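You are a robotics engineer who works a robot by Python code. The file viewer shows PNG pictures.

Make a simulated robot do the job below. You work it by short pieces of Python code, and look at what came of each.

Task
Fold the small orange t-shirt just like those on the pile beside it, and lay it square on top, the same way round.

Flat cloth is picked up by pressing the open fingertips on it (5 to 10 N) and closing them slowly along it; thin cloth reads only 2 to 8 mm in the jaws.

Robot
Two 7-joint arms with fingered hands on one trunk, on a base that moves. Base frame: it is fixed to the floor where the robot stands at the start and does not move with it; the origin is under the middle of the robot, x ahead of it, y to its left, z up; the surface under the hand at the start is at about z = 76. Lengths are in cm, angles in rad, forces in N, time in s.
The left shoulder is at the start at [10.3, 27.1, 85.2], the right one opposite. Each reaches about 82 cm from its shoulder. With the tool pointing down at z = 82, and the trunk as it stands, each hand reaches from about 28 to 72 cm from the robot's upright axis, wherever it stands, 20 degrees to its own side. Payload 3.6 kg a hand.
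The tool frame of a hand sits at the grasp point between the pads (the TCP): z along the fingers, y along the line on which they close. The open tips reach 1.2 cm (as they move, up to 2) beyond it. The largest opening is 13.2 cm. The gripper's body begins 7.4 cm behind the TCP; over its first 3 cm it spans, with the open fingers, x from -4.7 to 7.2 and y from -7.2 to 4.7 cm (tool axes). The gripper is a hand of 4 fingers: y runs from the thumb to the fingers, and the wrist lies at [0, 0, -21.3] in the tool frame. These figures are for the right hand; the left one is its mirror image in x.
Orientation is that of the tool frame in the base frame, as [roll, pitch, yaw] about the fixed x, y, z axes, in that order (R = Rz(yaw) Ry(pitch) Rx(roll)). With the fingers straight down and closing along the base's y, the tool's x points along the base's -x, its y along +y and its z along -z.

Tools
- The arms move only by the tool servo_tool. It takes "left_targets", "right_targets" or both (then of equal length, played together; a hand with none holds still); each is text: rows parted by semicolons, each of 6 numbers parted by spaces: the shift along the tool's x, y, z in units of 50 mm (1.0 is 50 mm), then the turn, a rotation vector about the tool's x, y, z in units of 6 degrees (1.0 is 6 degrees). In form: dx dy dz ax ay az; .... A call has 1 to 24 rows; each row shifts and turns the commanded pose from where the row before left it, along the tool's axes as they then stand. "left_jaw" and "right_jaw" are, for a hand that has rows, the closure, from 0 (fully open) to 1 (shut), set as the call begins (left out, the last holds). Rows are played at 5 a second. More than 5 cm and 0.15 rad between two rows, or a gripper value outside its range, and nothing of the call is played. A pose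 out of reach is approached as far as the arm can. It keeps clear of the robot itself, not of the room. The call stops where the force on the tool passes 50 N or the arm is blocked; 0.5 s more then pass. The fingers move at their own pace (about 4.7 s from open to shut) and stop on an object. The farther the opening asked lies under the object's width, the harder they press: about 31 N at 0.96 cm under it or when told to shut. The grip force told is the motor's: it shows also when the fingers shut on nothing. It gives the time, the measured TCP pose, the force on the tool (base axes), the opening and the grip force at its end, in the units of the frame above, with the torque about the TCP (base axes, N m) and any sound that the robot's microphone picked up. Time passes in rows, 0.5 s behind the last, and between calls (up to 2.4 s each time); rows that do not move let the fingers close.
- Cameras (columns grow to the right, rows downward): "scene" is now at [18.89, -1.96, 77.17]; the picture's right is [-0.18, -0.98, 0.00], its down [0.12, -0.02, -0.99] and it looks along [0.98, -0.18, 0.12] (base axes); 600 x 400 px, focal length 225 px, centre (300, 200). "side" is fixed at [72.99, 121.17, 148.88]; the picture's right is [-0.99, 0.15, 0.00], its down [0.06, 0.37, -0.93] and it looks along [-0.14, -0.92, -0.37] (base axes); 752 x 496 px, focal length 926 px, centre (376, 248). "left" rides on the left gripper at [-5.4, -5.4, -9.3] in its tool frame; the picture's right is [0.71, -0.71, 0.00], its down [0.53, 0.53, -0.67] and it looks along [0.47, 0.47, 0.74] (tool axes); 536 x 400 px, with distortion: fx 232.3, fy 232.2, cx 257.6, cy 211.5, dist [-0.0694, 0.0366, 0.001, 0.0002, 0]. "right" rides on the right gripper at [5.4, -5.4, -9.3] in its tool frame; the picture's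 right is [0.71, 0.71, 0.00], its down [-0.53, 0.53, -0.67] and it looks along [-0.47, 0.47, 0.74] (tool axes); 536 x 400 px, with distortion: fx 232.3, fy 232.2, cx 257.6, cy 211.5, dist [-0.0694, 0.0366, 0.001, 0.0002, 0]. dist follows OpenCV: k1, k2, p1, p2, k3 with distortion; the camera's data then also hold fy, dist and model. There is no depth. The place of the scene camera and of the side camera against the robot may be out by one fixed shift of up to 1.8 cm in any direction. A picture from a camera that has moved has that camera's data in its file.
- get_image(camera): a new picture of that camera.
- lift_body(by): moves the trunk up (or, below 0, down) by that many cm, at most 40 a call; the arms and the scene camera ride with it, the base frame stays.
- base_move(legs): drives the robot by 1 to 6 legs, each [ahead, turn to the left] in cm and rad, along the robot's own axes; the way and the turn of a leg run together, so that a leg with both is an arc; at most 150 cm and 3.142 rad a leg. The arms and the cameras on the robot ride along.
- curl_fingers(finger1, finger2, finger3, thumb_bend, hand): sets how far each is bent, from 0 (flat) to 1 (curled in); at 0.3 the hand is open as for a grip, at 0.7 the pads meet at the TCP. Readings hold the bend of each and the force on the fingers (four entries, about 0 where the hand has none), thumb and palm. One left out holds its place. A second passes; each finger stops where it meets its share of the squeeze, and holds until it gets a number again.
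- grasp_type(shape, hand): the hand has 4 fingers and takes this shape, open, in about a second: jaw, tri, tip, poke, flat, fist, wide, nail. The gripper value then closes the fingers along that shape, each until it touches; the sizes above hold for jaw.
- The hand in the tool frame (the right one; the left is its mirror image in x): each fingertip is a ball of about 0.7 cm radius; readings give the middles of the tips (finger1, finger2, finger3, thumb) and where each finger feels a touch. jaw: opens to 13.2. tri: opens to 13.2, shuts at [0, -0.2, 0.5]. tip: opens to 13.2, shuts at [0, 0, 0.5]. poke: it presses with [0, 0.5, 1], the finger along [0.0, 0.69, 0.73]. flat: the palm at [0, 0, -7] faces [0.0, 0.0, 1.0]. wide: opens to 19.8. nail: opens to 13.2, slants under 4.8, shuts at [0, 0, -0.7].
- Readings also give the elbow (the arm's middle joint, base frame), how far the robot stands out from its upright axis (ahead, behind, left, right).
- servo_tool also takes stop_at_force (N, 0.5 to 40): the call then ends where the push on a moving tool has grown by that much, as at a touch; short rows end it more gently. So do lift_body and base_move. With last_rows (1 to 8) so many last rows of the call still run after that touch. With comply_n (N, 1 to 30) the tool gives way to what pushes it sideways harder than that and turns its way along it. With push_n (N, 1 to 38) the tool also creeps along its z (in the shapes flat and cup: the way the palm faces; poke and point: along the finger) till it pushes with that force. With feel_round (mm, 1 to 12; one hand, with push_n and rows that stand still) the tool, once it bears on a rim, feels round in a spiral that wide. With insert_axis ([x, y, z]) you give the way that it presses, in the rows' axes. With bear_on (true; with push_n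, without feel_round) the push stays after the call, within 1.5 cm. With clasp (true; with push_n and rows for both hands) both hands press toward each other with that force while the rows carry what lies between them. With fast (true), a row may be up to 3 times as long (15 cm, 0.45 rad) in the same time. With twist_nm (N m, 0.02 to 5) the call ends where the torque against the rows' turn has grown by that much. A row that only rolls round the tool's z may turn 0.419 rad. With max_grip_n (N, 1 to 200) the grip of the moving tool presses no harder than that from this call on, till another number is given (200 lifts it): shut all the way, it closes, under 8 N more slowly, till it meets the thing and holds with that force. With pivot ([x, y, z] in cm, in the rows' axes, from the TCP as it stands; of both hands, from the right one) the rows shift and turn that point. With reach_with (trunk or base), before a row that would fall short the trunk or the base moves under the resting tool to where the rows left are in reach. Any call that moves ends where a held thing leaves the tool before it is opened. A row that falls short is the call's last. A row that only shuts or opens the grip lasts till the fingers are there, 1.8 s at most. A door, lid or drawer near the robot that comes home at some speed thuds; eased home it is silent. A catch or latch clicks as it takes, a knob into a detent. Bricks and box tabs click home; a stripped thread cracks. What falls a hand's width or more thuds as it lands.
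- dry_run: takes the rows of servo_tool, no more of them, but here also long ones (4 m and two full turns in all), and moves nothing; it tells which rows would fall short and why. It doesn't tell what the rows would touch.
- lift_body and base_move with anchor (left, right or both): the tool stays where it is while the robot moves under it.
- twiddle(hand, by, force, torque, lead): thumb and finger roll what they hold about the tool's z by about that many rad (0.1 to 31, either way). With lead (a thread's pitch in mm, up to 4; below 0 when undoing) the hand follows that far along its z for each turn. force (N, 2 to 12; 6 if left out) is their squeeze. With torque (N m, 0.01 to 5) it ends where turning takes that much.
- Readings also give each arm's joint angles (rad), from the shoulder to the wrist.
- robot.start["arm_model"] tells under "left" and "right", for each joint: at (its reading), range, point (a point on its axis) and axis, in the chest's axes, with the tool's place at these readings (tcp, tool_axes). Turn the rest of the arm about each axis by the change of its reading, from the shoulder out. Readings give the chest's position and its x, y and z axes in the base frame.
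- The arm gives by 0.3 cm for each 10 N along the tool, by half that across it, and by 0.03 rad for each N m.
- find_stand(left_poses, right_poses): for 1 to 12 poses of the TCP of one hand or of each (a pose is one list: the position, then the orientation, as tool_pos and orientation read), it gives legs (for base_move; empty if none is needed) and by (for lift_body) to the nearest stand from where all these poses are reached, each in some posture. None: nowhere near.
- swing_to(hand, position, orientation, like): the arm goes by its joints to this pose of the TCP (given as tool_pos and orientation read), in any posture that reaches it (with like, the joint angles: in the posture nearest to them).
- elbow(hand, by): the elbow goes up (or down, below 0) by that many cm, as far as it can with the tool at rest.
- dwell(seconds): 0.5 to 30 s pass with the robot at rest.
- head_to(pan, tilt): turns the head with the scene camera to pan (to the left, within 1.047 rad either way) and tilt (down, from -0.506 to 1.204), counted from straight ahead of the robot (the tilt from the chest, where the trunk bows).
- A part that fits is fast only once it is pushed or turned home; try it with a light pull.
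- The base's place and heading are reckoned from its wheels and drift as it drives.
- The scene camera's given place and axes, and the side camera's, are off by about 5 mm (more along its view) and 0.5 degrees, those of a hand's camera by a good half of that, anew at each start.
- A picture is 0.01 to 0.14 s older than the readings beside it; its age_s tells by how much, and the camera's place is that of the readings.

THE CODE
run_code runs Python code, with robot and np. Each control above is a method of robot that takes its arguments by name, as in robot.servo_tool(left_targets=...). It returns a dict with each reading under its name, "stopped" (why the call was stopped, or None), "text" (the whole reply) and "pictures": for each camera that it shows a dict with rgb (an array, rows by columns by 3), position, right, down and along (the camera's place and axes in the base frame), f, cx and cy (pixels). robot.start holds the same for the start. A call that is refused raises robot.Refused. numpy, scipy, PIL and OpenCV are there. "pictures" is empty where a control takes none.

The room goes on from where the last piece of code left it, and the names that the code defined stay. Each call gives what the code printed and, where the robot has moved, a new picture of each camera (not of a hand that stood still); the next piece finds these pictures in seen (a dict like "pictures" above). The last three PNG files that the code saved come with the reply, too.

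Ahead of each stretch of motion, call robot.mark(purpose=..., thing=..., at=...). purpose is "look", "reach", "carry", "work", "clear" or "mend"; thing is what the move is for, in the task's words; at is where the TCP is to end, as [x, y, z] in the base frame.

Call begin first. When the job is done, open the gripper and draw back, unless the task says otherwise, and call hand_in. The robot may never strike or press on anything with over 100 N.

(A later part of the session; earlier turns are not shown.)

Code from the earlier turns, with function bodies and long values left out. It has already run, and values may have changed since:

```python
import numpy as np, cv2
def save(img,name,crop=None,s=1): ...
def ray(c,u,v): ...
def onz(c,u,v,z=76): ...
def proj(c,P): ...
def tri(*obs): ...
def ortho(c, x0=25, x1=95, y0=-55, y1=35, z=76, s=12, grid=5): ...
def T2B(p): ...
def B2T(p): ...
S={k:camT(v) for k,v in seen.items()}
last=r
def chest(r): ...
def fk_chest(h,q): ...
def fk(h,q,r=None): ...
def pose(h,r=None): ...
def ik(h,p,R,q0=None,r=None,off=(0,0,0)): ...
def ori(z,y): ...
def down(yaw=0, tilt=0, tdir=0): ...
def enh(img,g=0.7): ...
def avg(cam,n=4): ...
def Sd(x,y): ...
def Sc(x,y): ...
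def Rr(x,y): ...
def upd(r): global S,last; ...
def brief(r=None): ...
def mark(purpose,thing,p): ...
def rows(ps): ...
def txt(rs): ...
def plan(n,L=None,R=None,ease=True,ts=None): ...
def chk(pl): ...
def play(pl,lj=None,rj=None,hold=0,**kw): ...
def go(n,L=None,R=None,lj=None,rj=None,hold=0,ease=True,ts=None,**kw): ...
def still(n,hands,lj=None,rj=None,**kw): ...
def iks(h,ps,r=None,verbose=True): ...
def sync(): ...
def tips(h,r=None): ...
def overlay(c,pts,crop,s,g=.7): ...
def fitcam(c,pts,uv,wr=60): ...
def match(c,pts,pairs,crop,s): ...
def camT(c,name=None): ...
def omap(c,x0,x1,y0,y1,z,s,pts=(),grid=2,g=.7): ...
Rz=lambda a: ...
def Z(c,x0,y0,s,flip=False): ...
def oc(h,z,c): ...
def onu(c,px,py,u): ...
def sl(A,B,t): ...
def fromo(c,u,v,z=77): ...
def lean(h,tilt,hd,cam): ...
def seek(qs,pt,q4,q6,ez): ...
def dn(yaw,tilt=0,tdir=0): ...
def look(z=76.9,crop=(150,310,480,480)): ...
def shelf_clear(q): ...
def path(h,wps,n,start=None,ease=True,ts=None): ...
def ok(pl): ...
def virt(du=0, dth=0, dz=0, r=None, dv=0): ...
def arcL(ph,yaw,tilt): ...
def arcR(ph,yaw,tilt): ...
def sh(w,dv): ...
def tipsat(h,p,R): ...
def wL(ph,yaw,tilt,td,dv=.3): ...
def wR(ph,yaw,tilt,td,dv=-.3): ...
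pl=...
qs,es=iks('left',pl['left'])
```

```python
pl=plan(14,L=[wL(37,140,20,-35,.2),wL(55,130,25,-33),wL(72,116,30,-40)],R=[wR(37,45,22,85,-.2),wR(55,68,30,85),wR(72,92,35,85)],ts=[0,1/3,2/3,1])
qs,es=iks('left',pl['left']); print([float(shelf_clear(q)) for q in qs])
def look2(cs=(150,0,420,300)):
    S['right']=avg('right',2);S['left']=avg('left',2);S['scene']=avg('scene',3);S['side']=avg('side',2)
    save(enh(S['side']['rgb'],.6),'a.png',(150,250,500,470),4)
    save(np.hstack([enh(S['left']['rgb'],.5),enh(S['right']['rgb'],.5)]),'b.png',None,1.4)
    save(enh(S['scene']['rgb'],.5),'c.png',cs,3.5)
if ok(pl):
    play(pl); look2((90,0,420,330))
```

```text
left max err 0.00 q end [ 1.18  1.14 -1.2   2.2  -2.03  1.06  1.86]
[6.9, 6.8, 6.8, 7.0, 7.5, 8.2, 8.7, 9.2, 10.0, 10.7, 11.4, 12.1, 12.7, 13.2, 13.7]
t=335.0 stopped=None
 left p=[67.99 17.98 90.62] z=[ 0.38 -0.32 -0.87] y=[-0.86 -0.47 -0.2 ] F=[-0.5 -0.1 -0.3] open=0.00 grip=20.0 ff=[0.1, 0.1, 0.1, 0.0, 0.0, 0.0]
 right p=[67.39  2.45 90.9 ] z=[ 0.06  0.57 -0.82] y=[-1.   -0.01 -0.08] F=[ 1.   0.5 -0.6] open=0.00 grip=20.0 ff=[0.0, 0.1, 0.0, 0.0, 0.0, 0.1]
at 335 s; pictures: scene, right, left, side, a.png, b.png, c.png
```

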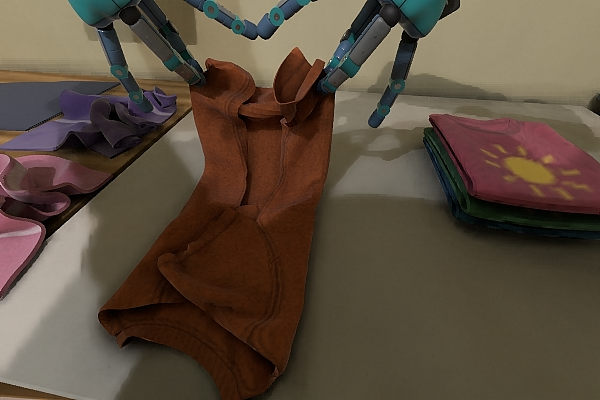

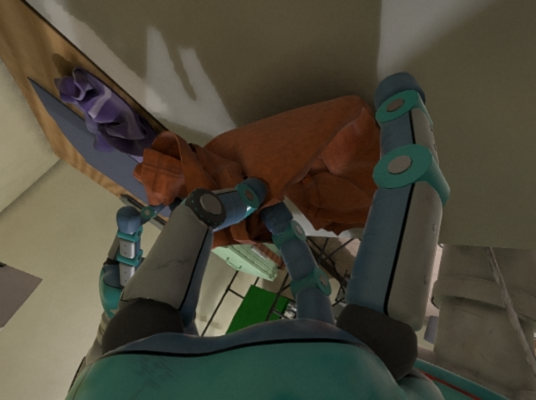

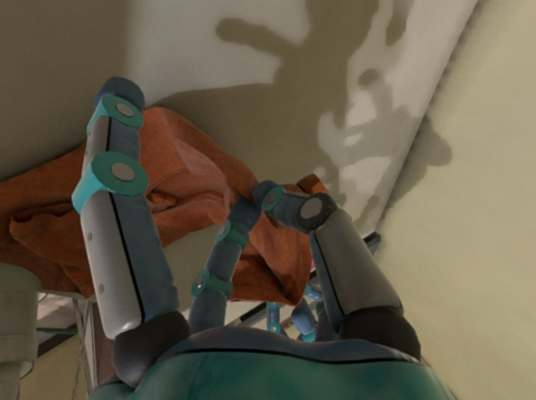

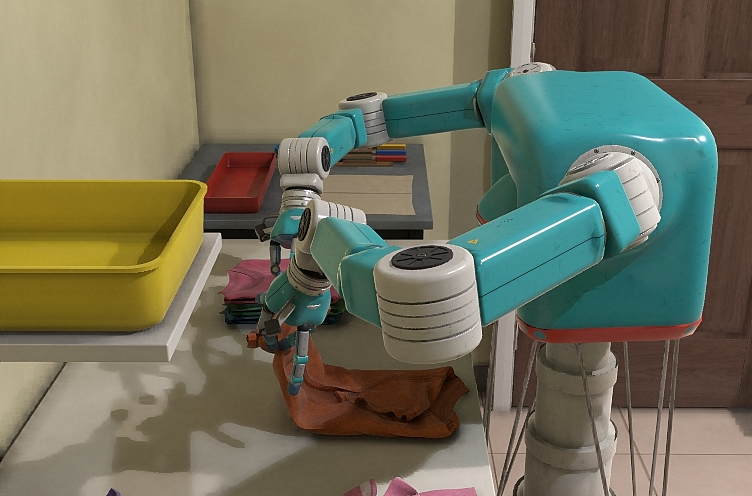

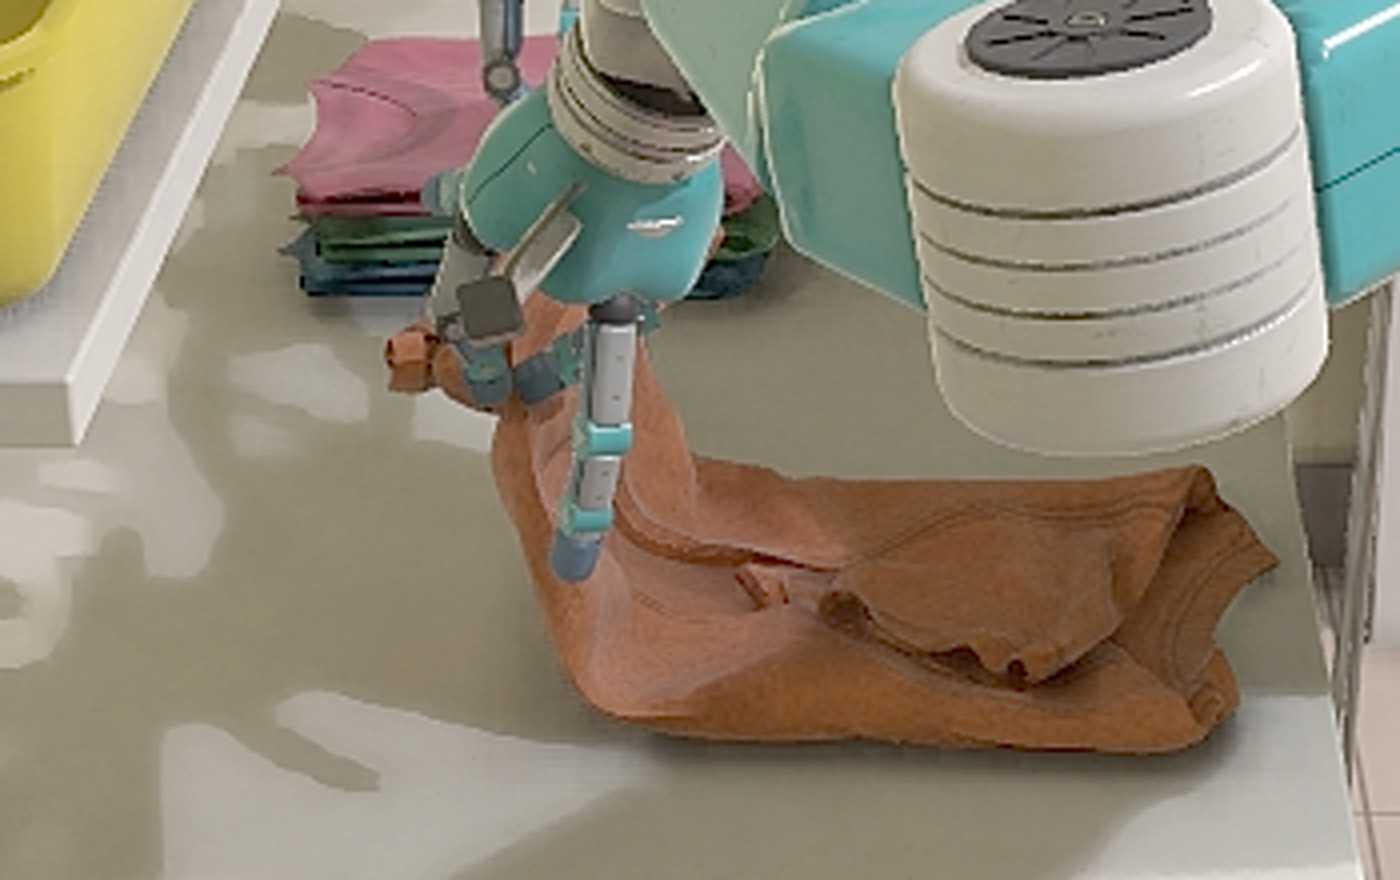

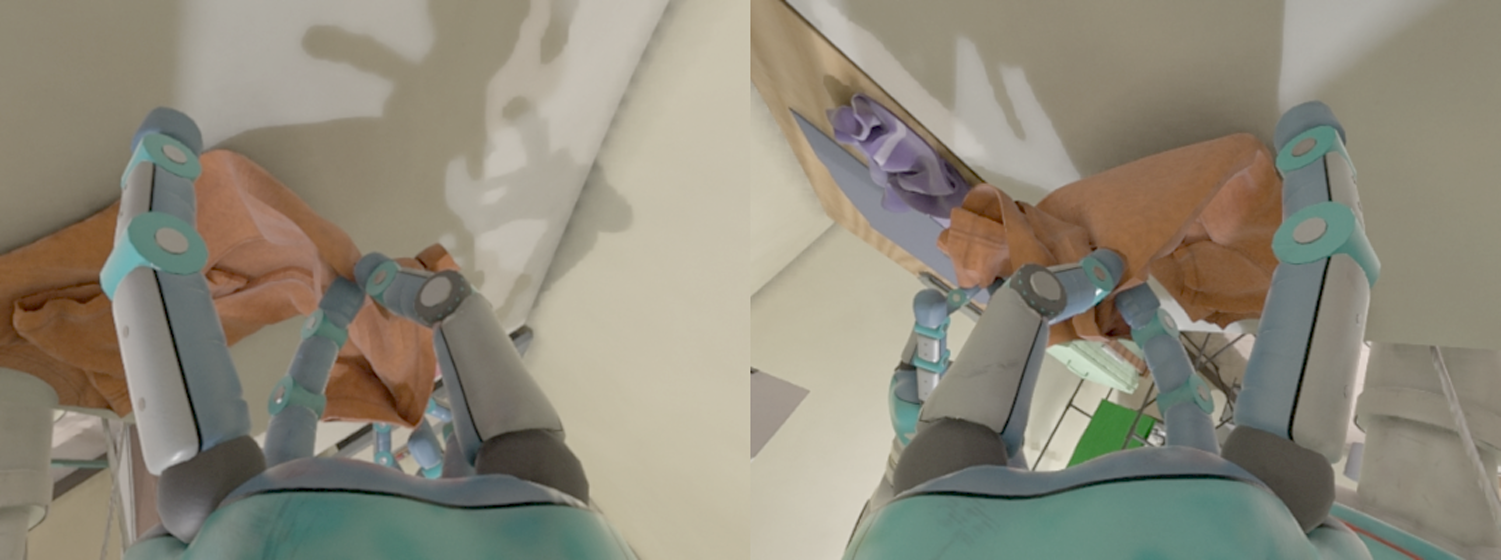

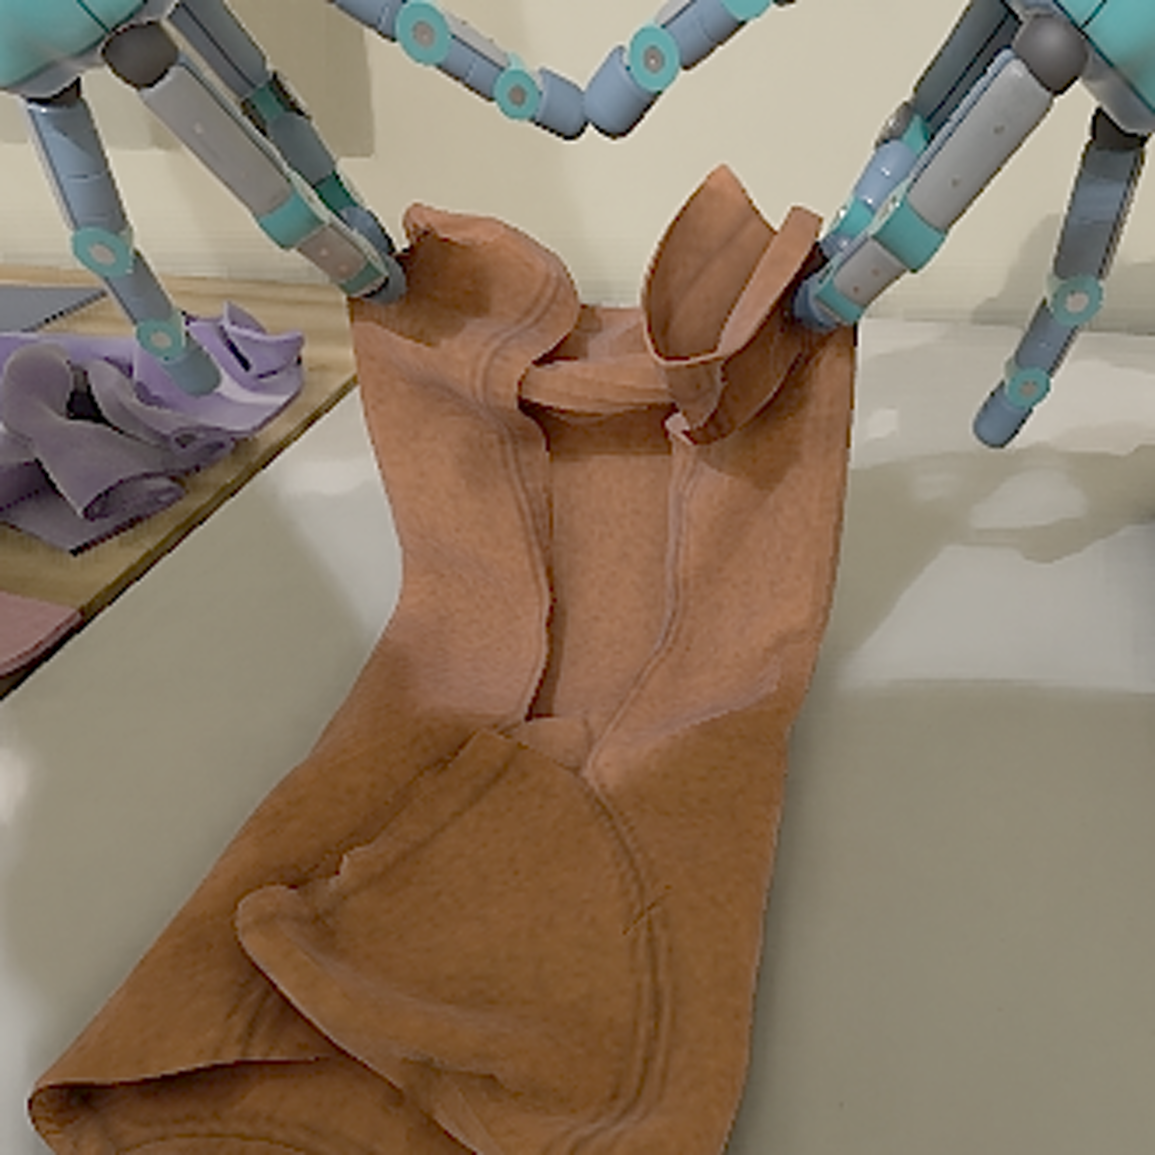

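```python
r=upd(robot.base_move(legs=[[-7,0]])); brief(r); print(r['robot x, y, heading'])
look2((90,0,420,330))
```

```text
t=337.0 stopped=None
 left p=[60.92 18.03 90.59] z=[ 0.38 -0.32 -0.87] y=[-0.86 -0.47 -0.21] F=[-0.4  0.2 -0.3] open=0.00 grip=19.7 ff=[0.0, 0.0, 0.0, 0.0, 0.0, 0.0]
 right p=[60.3   2.48 90.91] z=[ 0.05  0.57 -0.82] y=[-1.   -0.01 -0.07] F=[ 0.9  0.2 -0.4] open=0.00 grip=19.5 ff=[0.1, 0.0, 0.0, 0.1, 0.1, 0.0]
[15.93, -1.45, -0.158]
at 338 s; pictures: scene, right, left, side, a.png, b.png, c.png
```

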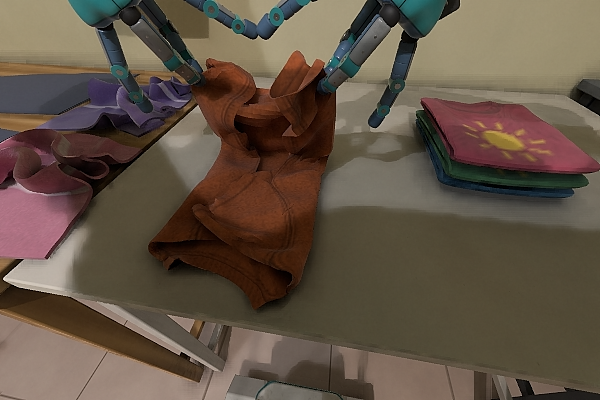

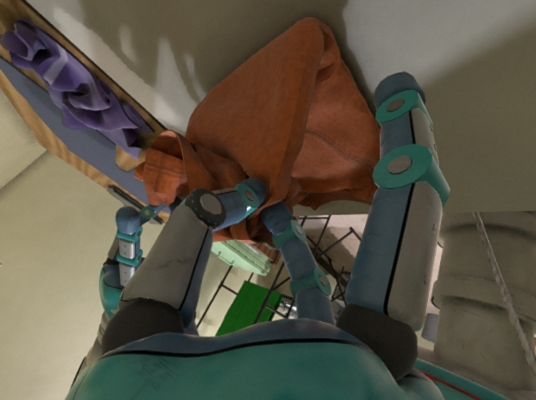

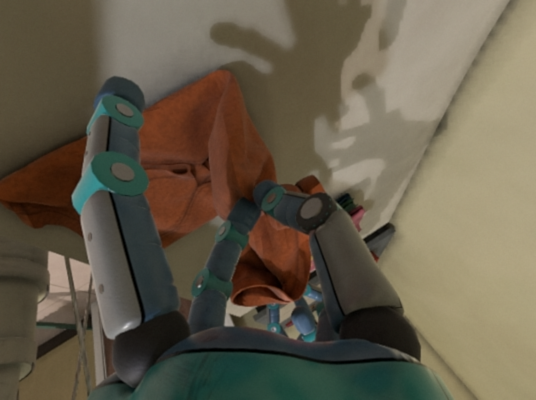

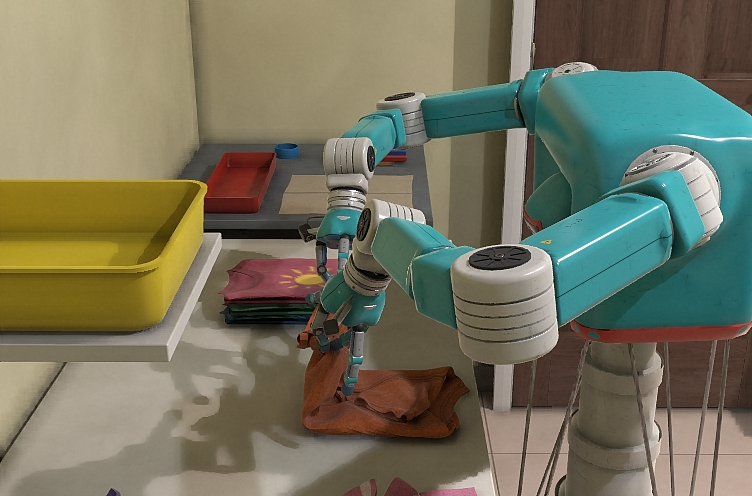

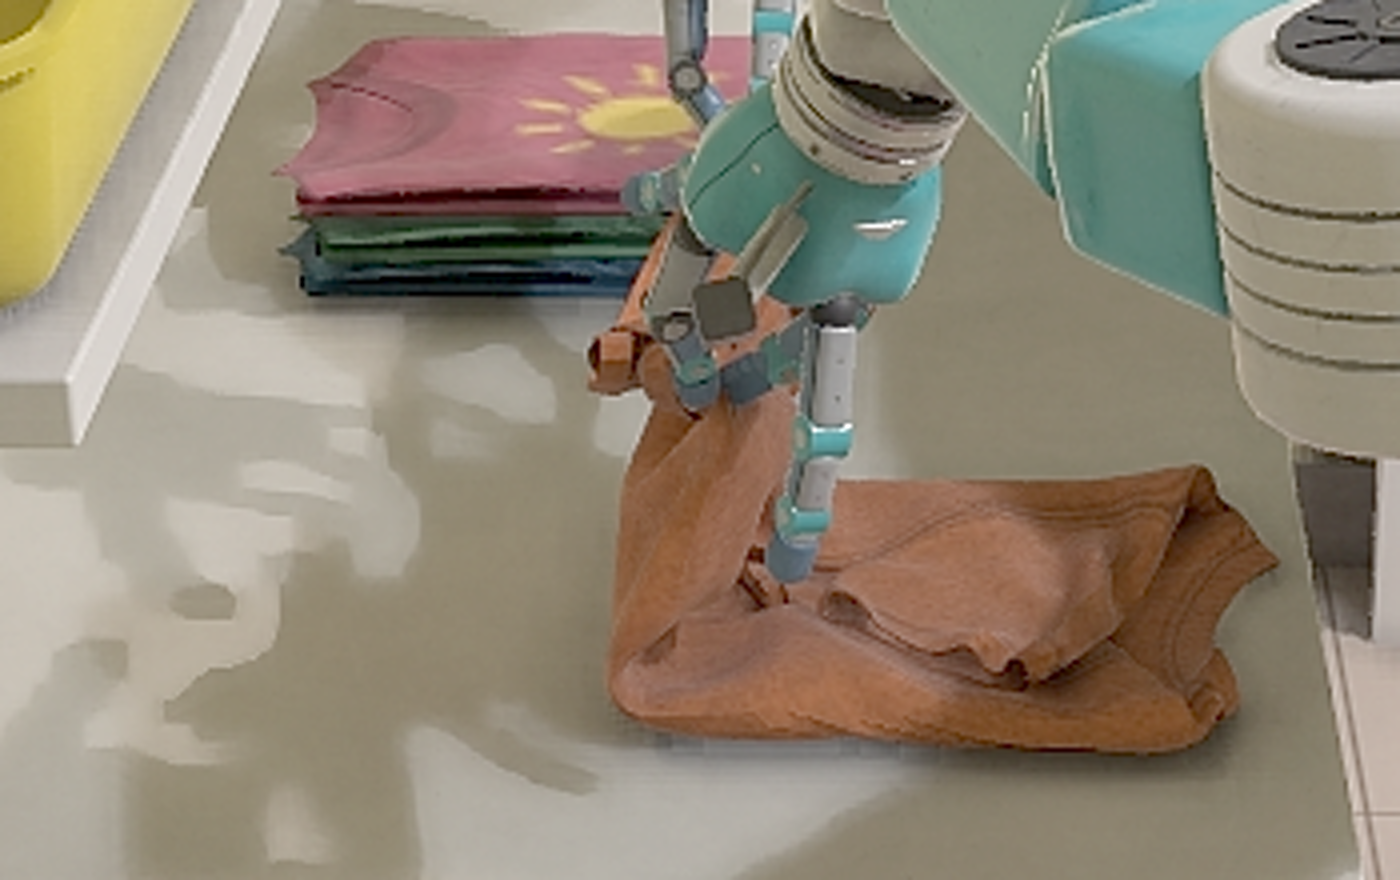

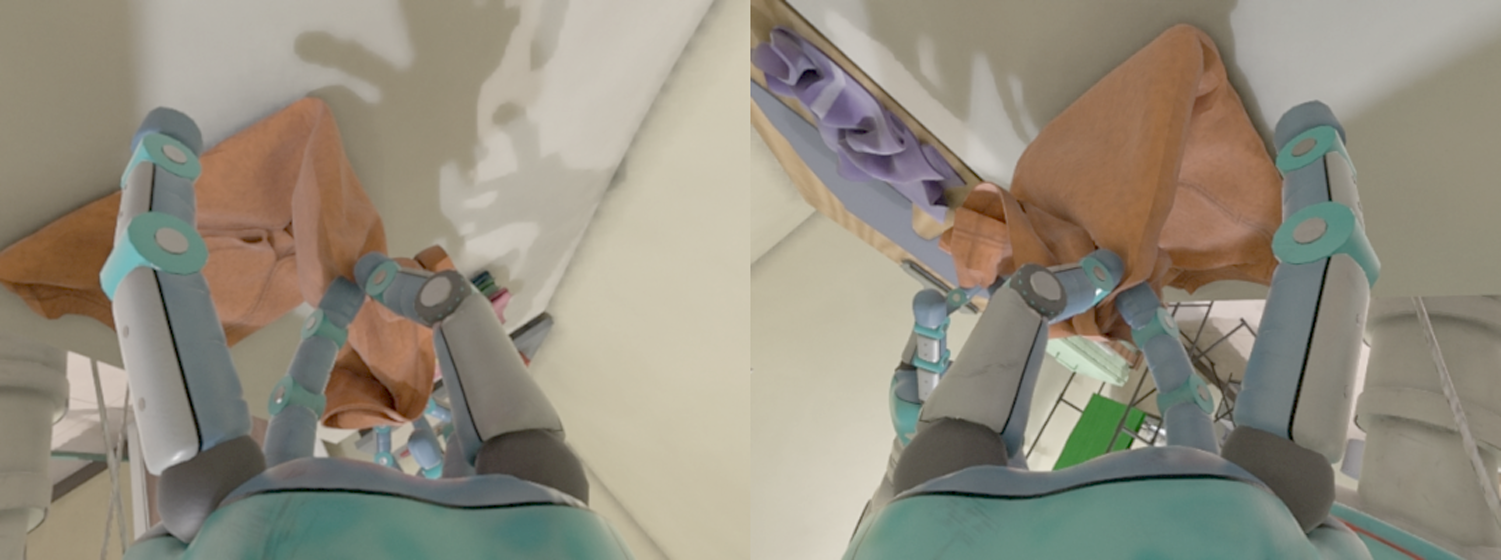

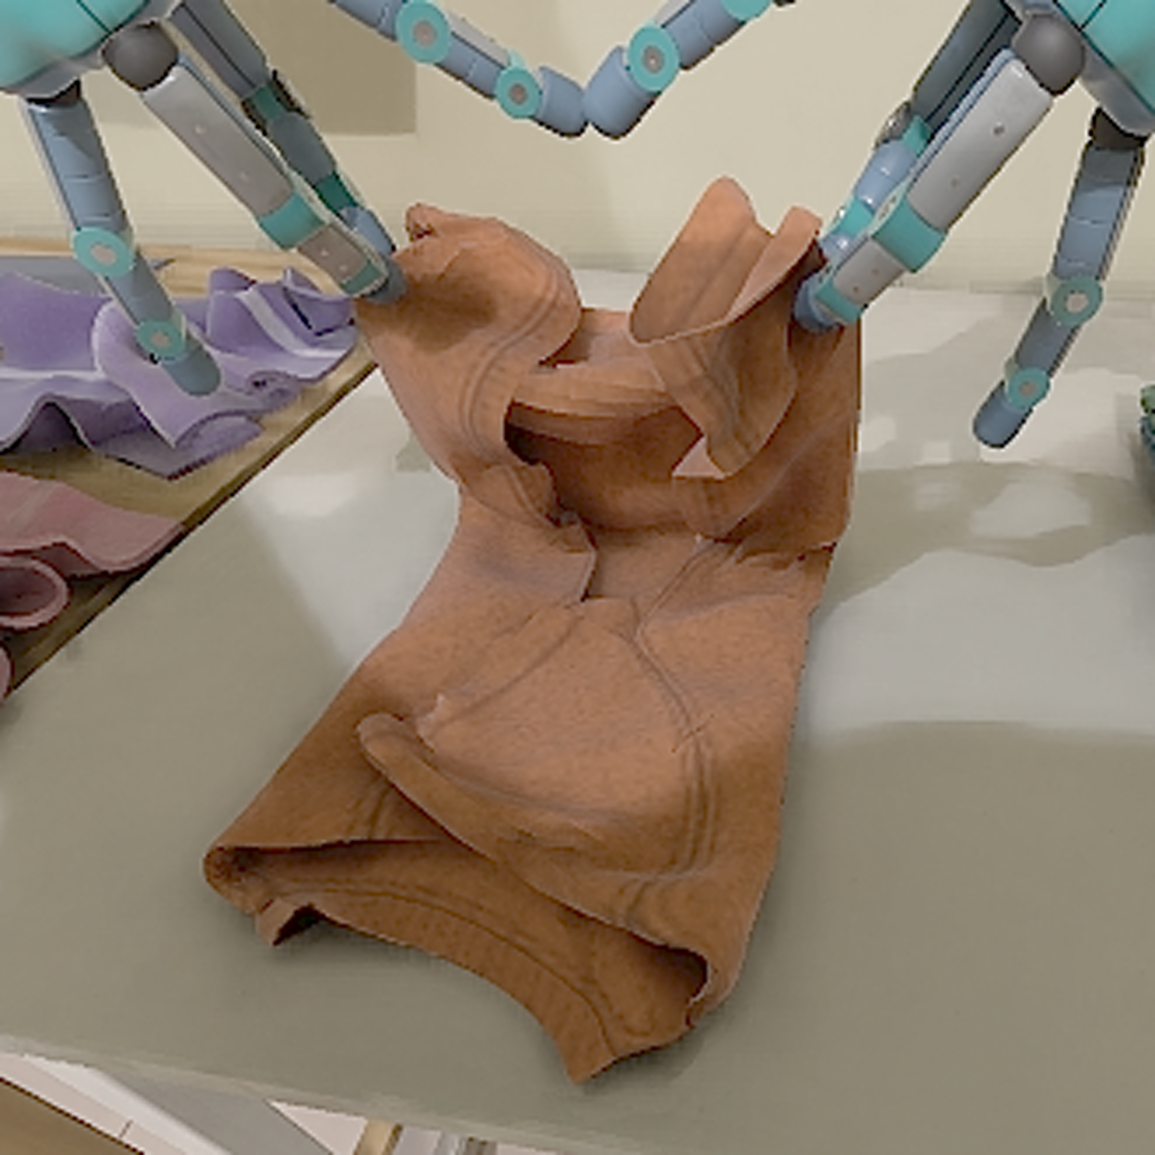

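```python
pl=plan(16,L=[([60.2,18.6,91.2],dn(85,44,-75)),([58.0,19.2,90.8],dn(42,50,-95))],R=[([59.6,2.2,91.5],dn(115,45,90)),([57.4,2.0,91.1],dn(140,50,95))],ts=[0,.5,1])
qs,es=iks('left',pl['left']); print([float(shelf_clear(q)) for q in qs])
print([round(float(np.min(np.linalg.norm(tipsat('left',*a)[:,None]-tipsat('right',*b)[None],axis=2))),1) for a,b in zip(pl['left'],pl['right'])])
if ok(pl):
    play(pl); look2((90,0,420,330))
```

```text
left max err 0.00 q end [ 0.84  1.17 -0.9   1.87 -1.06  0.99 -0.27]
[20.4, 20.0, 19.5, 18.8, 18.1, 17.4, 16.6, 15.8, 15.1, 14.7, 14.3, 14.0, 13.7, 13.4, 13.2, 13.0, 12.8]
[4.6, 4.5, 4.5, 4.5, 4.5, 4.6, 4.8, 5.1, 5.6, 6.0, 6.5, 7.2, 7.9, 8.6, 9.3, 9.9, 10.4]
t=341.2 stopped=None
 left p=[57.97 19.23 90.86] z=[-0.06 -0.76 -0.64] y=[-0.69  0.5  -0.52] F=[-0.6  0.  -0.1] open=0.00 grip=20.0 ff=[0.0, 0.0, 0.1, 0.0, 0.1, 0.1]
 right p=[57.37  2.02 91.11] z=[-0.06  0.76 -0.64] y=[-0.66 -0.51 -0.54] F=[ 1.   0.1 -0.7] open=0.00 grip=20.0 ff=[0.1, 0.1, 0.0, 0.1, 0.1, 0.0]
at 342 s; pictures: scene, right, left, side, a.png, b.png, c.png
```

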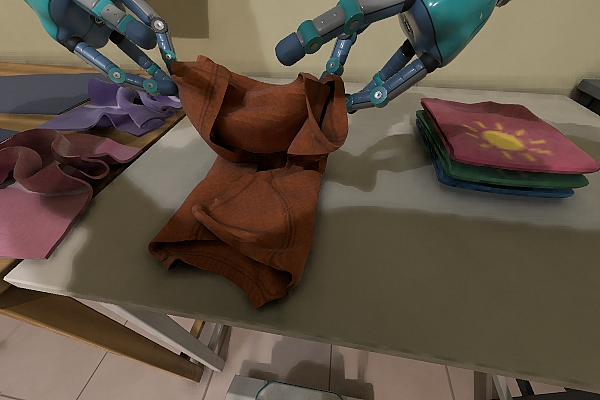

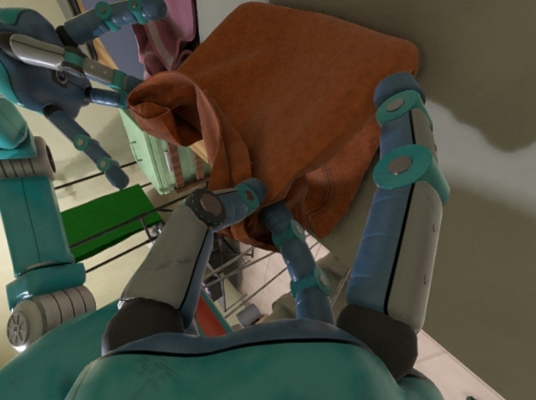

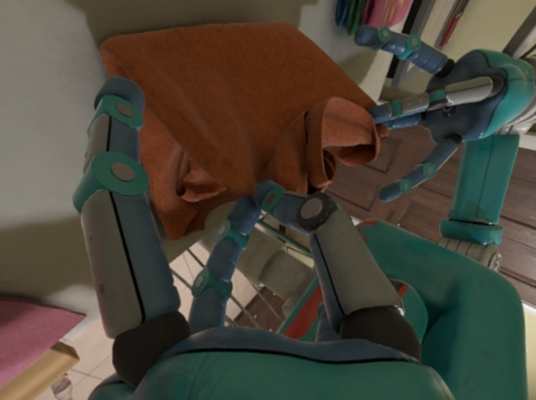

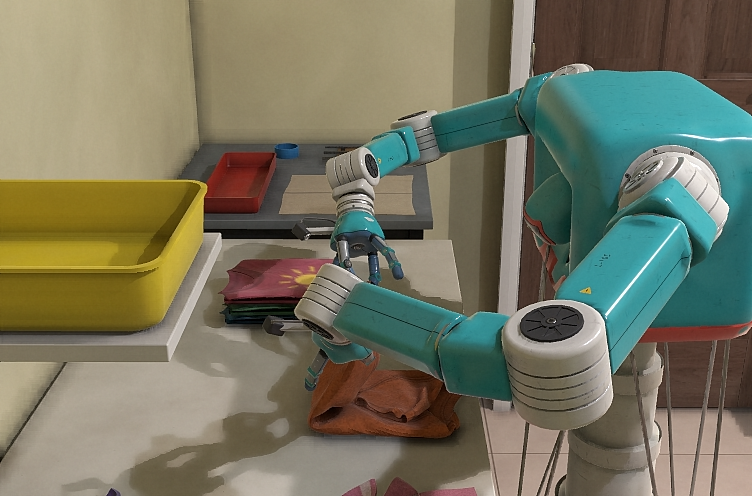

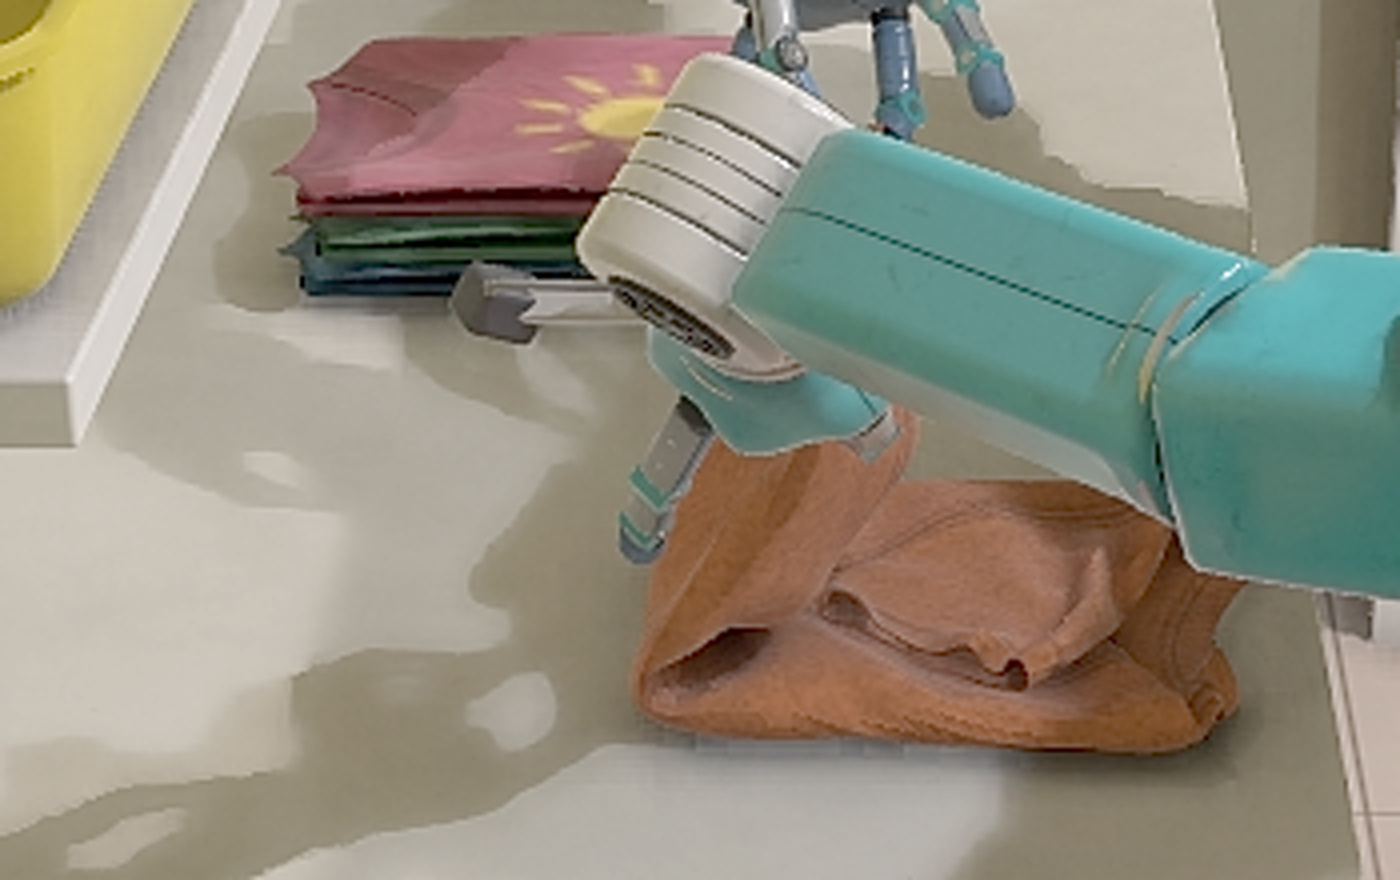

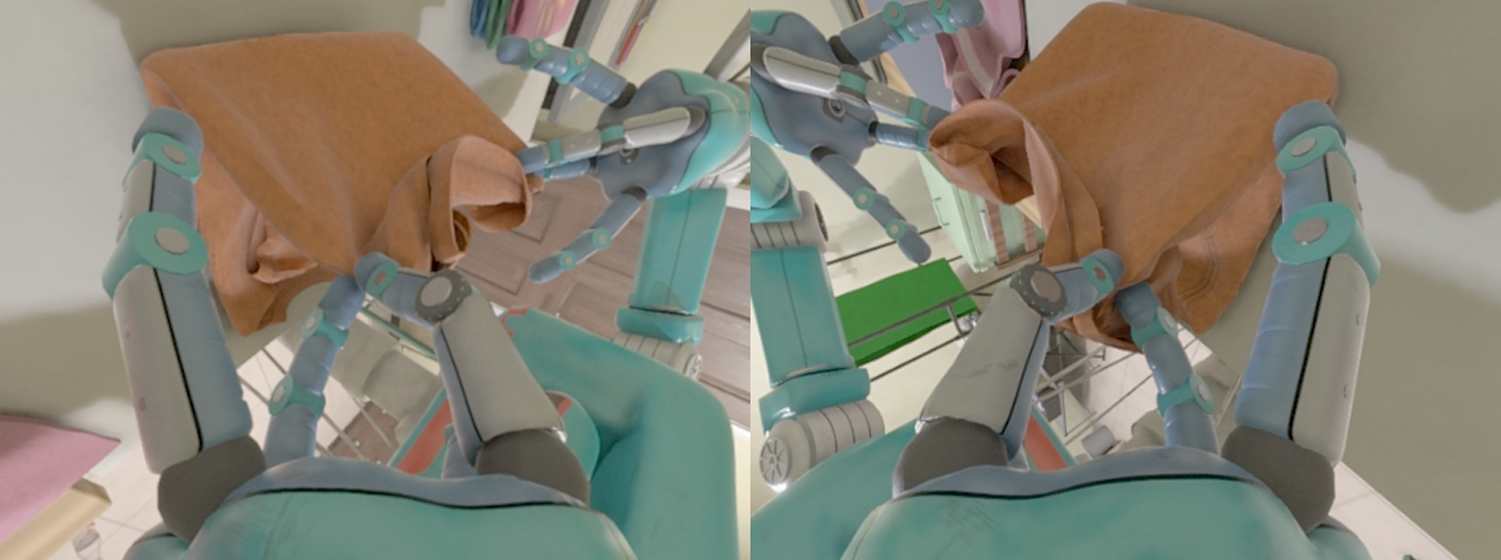

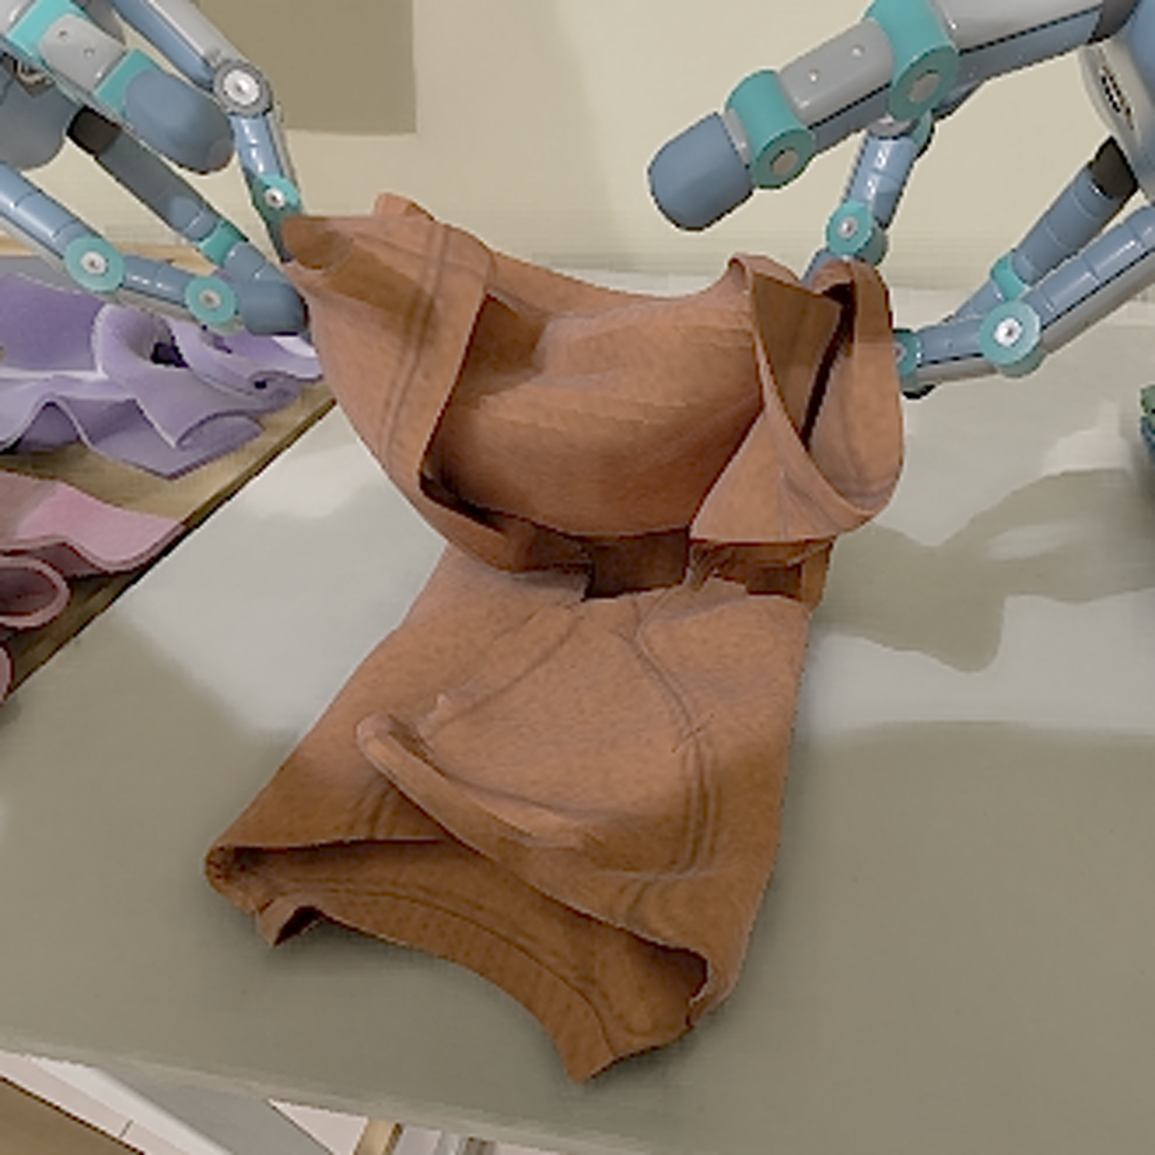

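```python
pl=plan(12,L=[([55,19.5,89.5],dn(15,48,-95)),([51.3,19.8,86.3],dn(-5,45,-95))],R=[([54.4,2.0,89.8],dn(165,48,95)),([50.6,2.0,86.6],dn(185,45,95))],ts=[0,.5,1])
qs,es=iks('left',pl['left']); qs,es=iks('right',pl['right'])
if ok(pl):
    play(pl); look2((90,0,420,330))
```

```text
left max err 0.00 q end [ 0.66  1.24 -0.88  2.1  -1.28  0.91 -0.95]
right max err 0.00 q end [ 1.02  0.74 -1.19  2.04 -1.77  0.83 -0.29]
t=344.6 stopped=None
 left p=[51.23 19.78 86.29] z=[-0.07 -0.7  -0.71] y=[ 0.07  0.7  -0.71] F=[-0.3 -0.2 -0.3] open=0.00 grip=19.9 ff=[0.0, 0.0, 0.1, 0.1, 0.0, 0.0]
 right p=[50.54  1.96 86.55] z=[-0.07  0.71 -0.7 ] y=[ 0.06 -0.7  -0.71] F=[ 0.8 -0.1 -0.3] open=0.00 grip=19.8 ff=[0.0, 0.1, 0.0, 0.0, 0.1, 0.0]
at 346 s; pictures: scene, right, left, side, a.png, b.png, c.png
```

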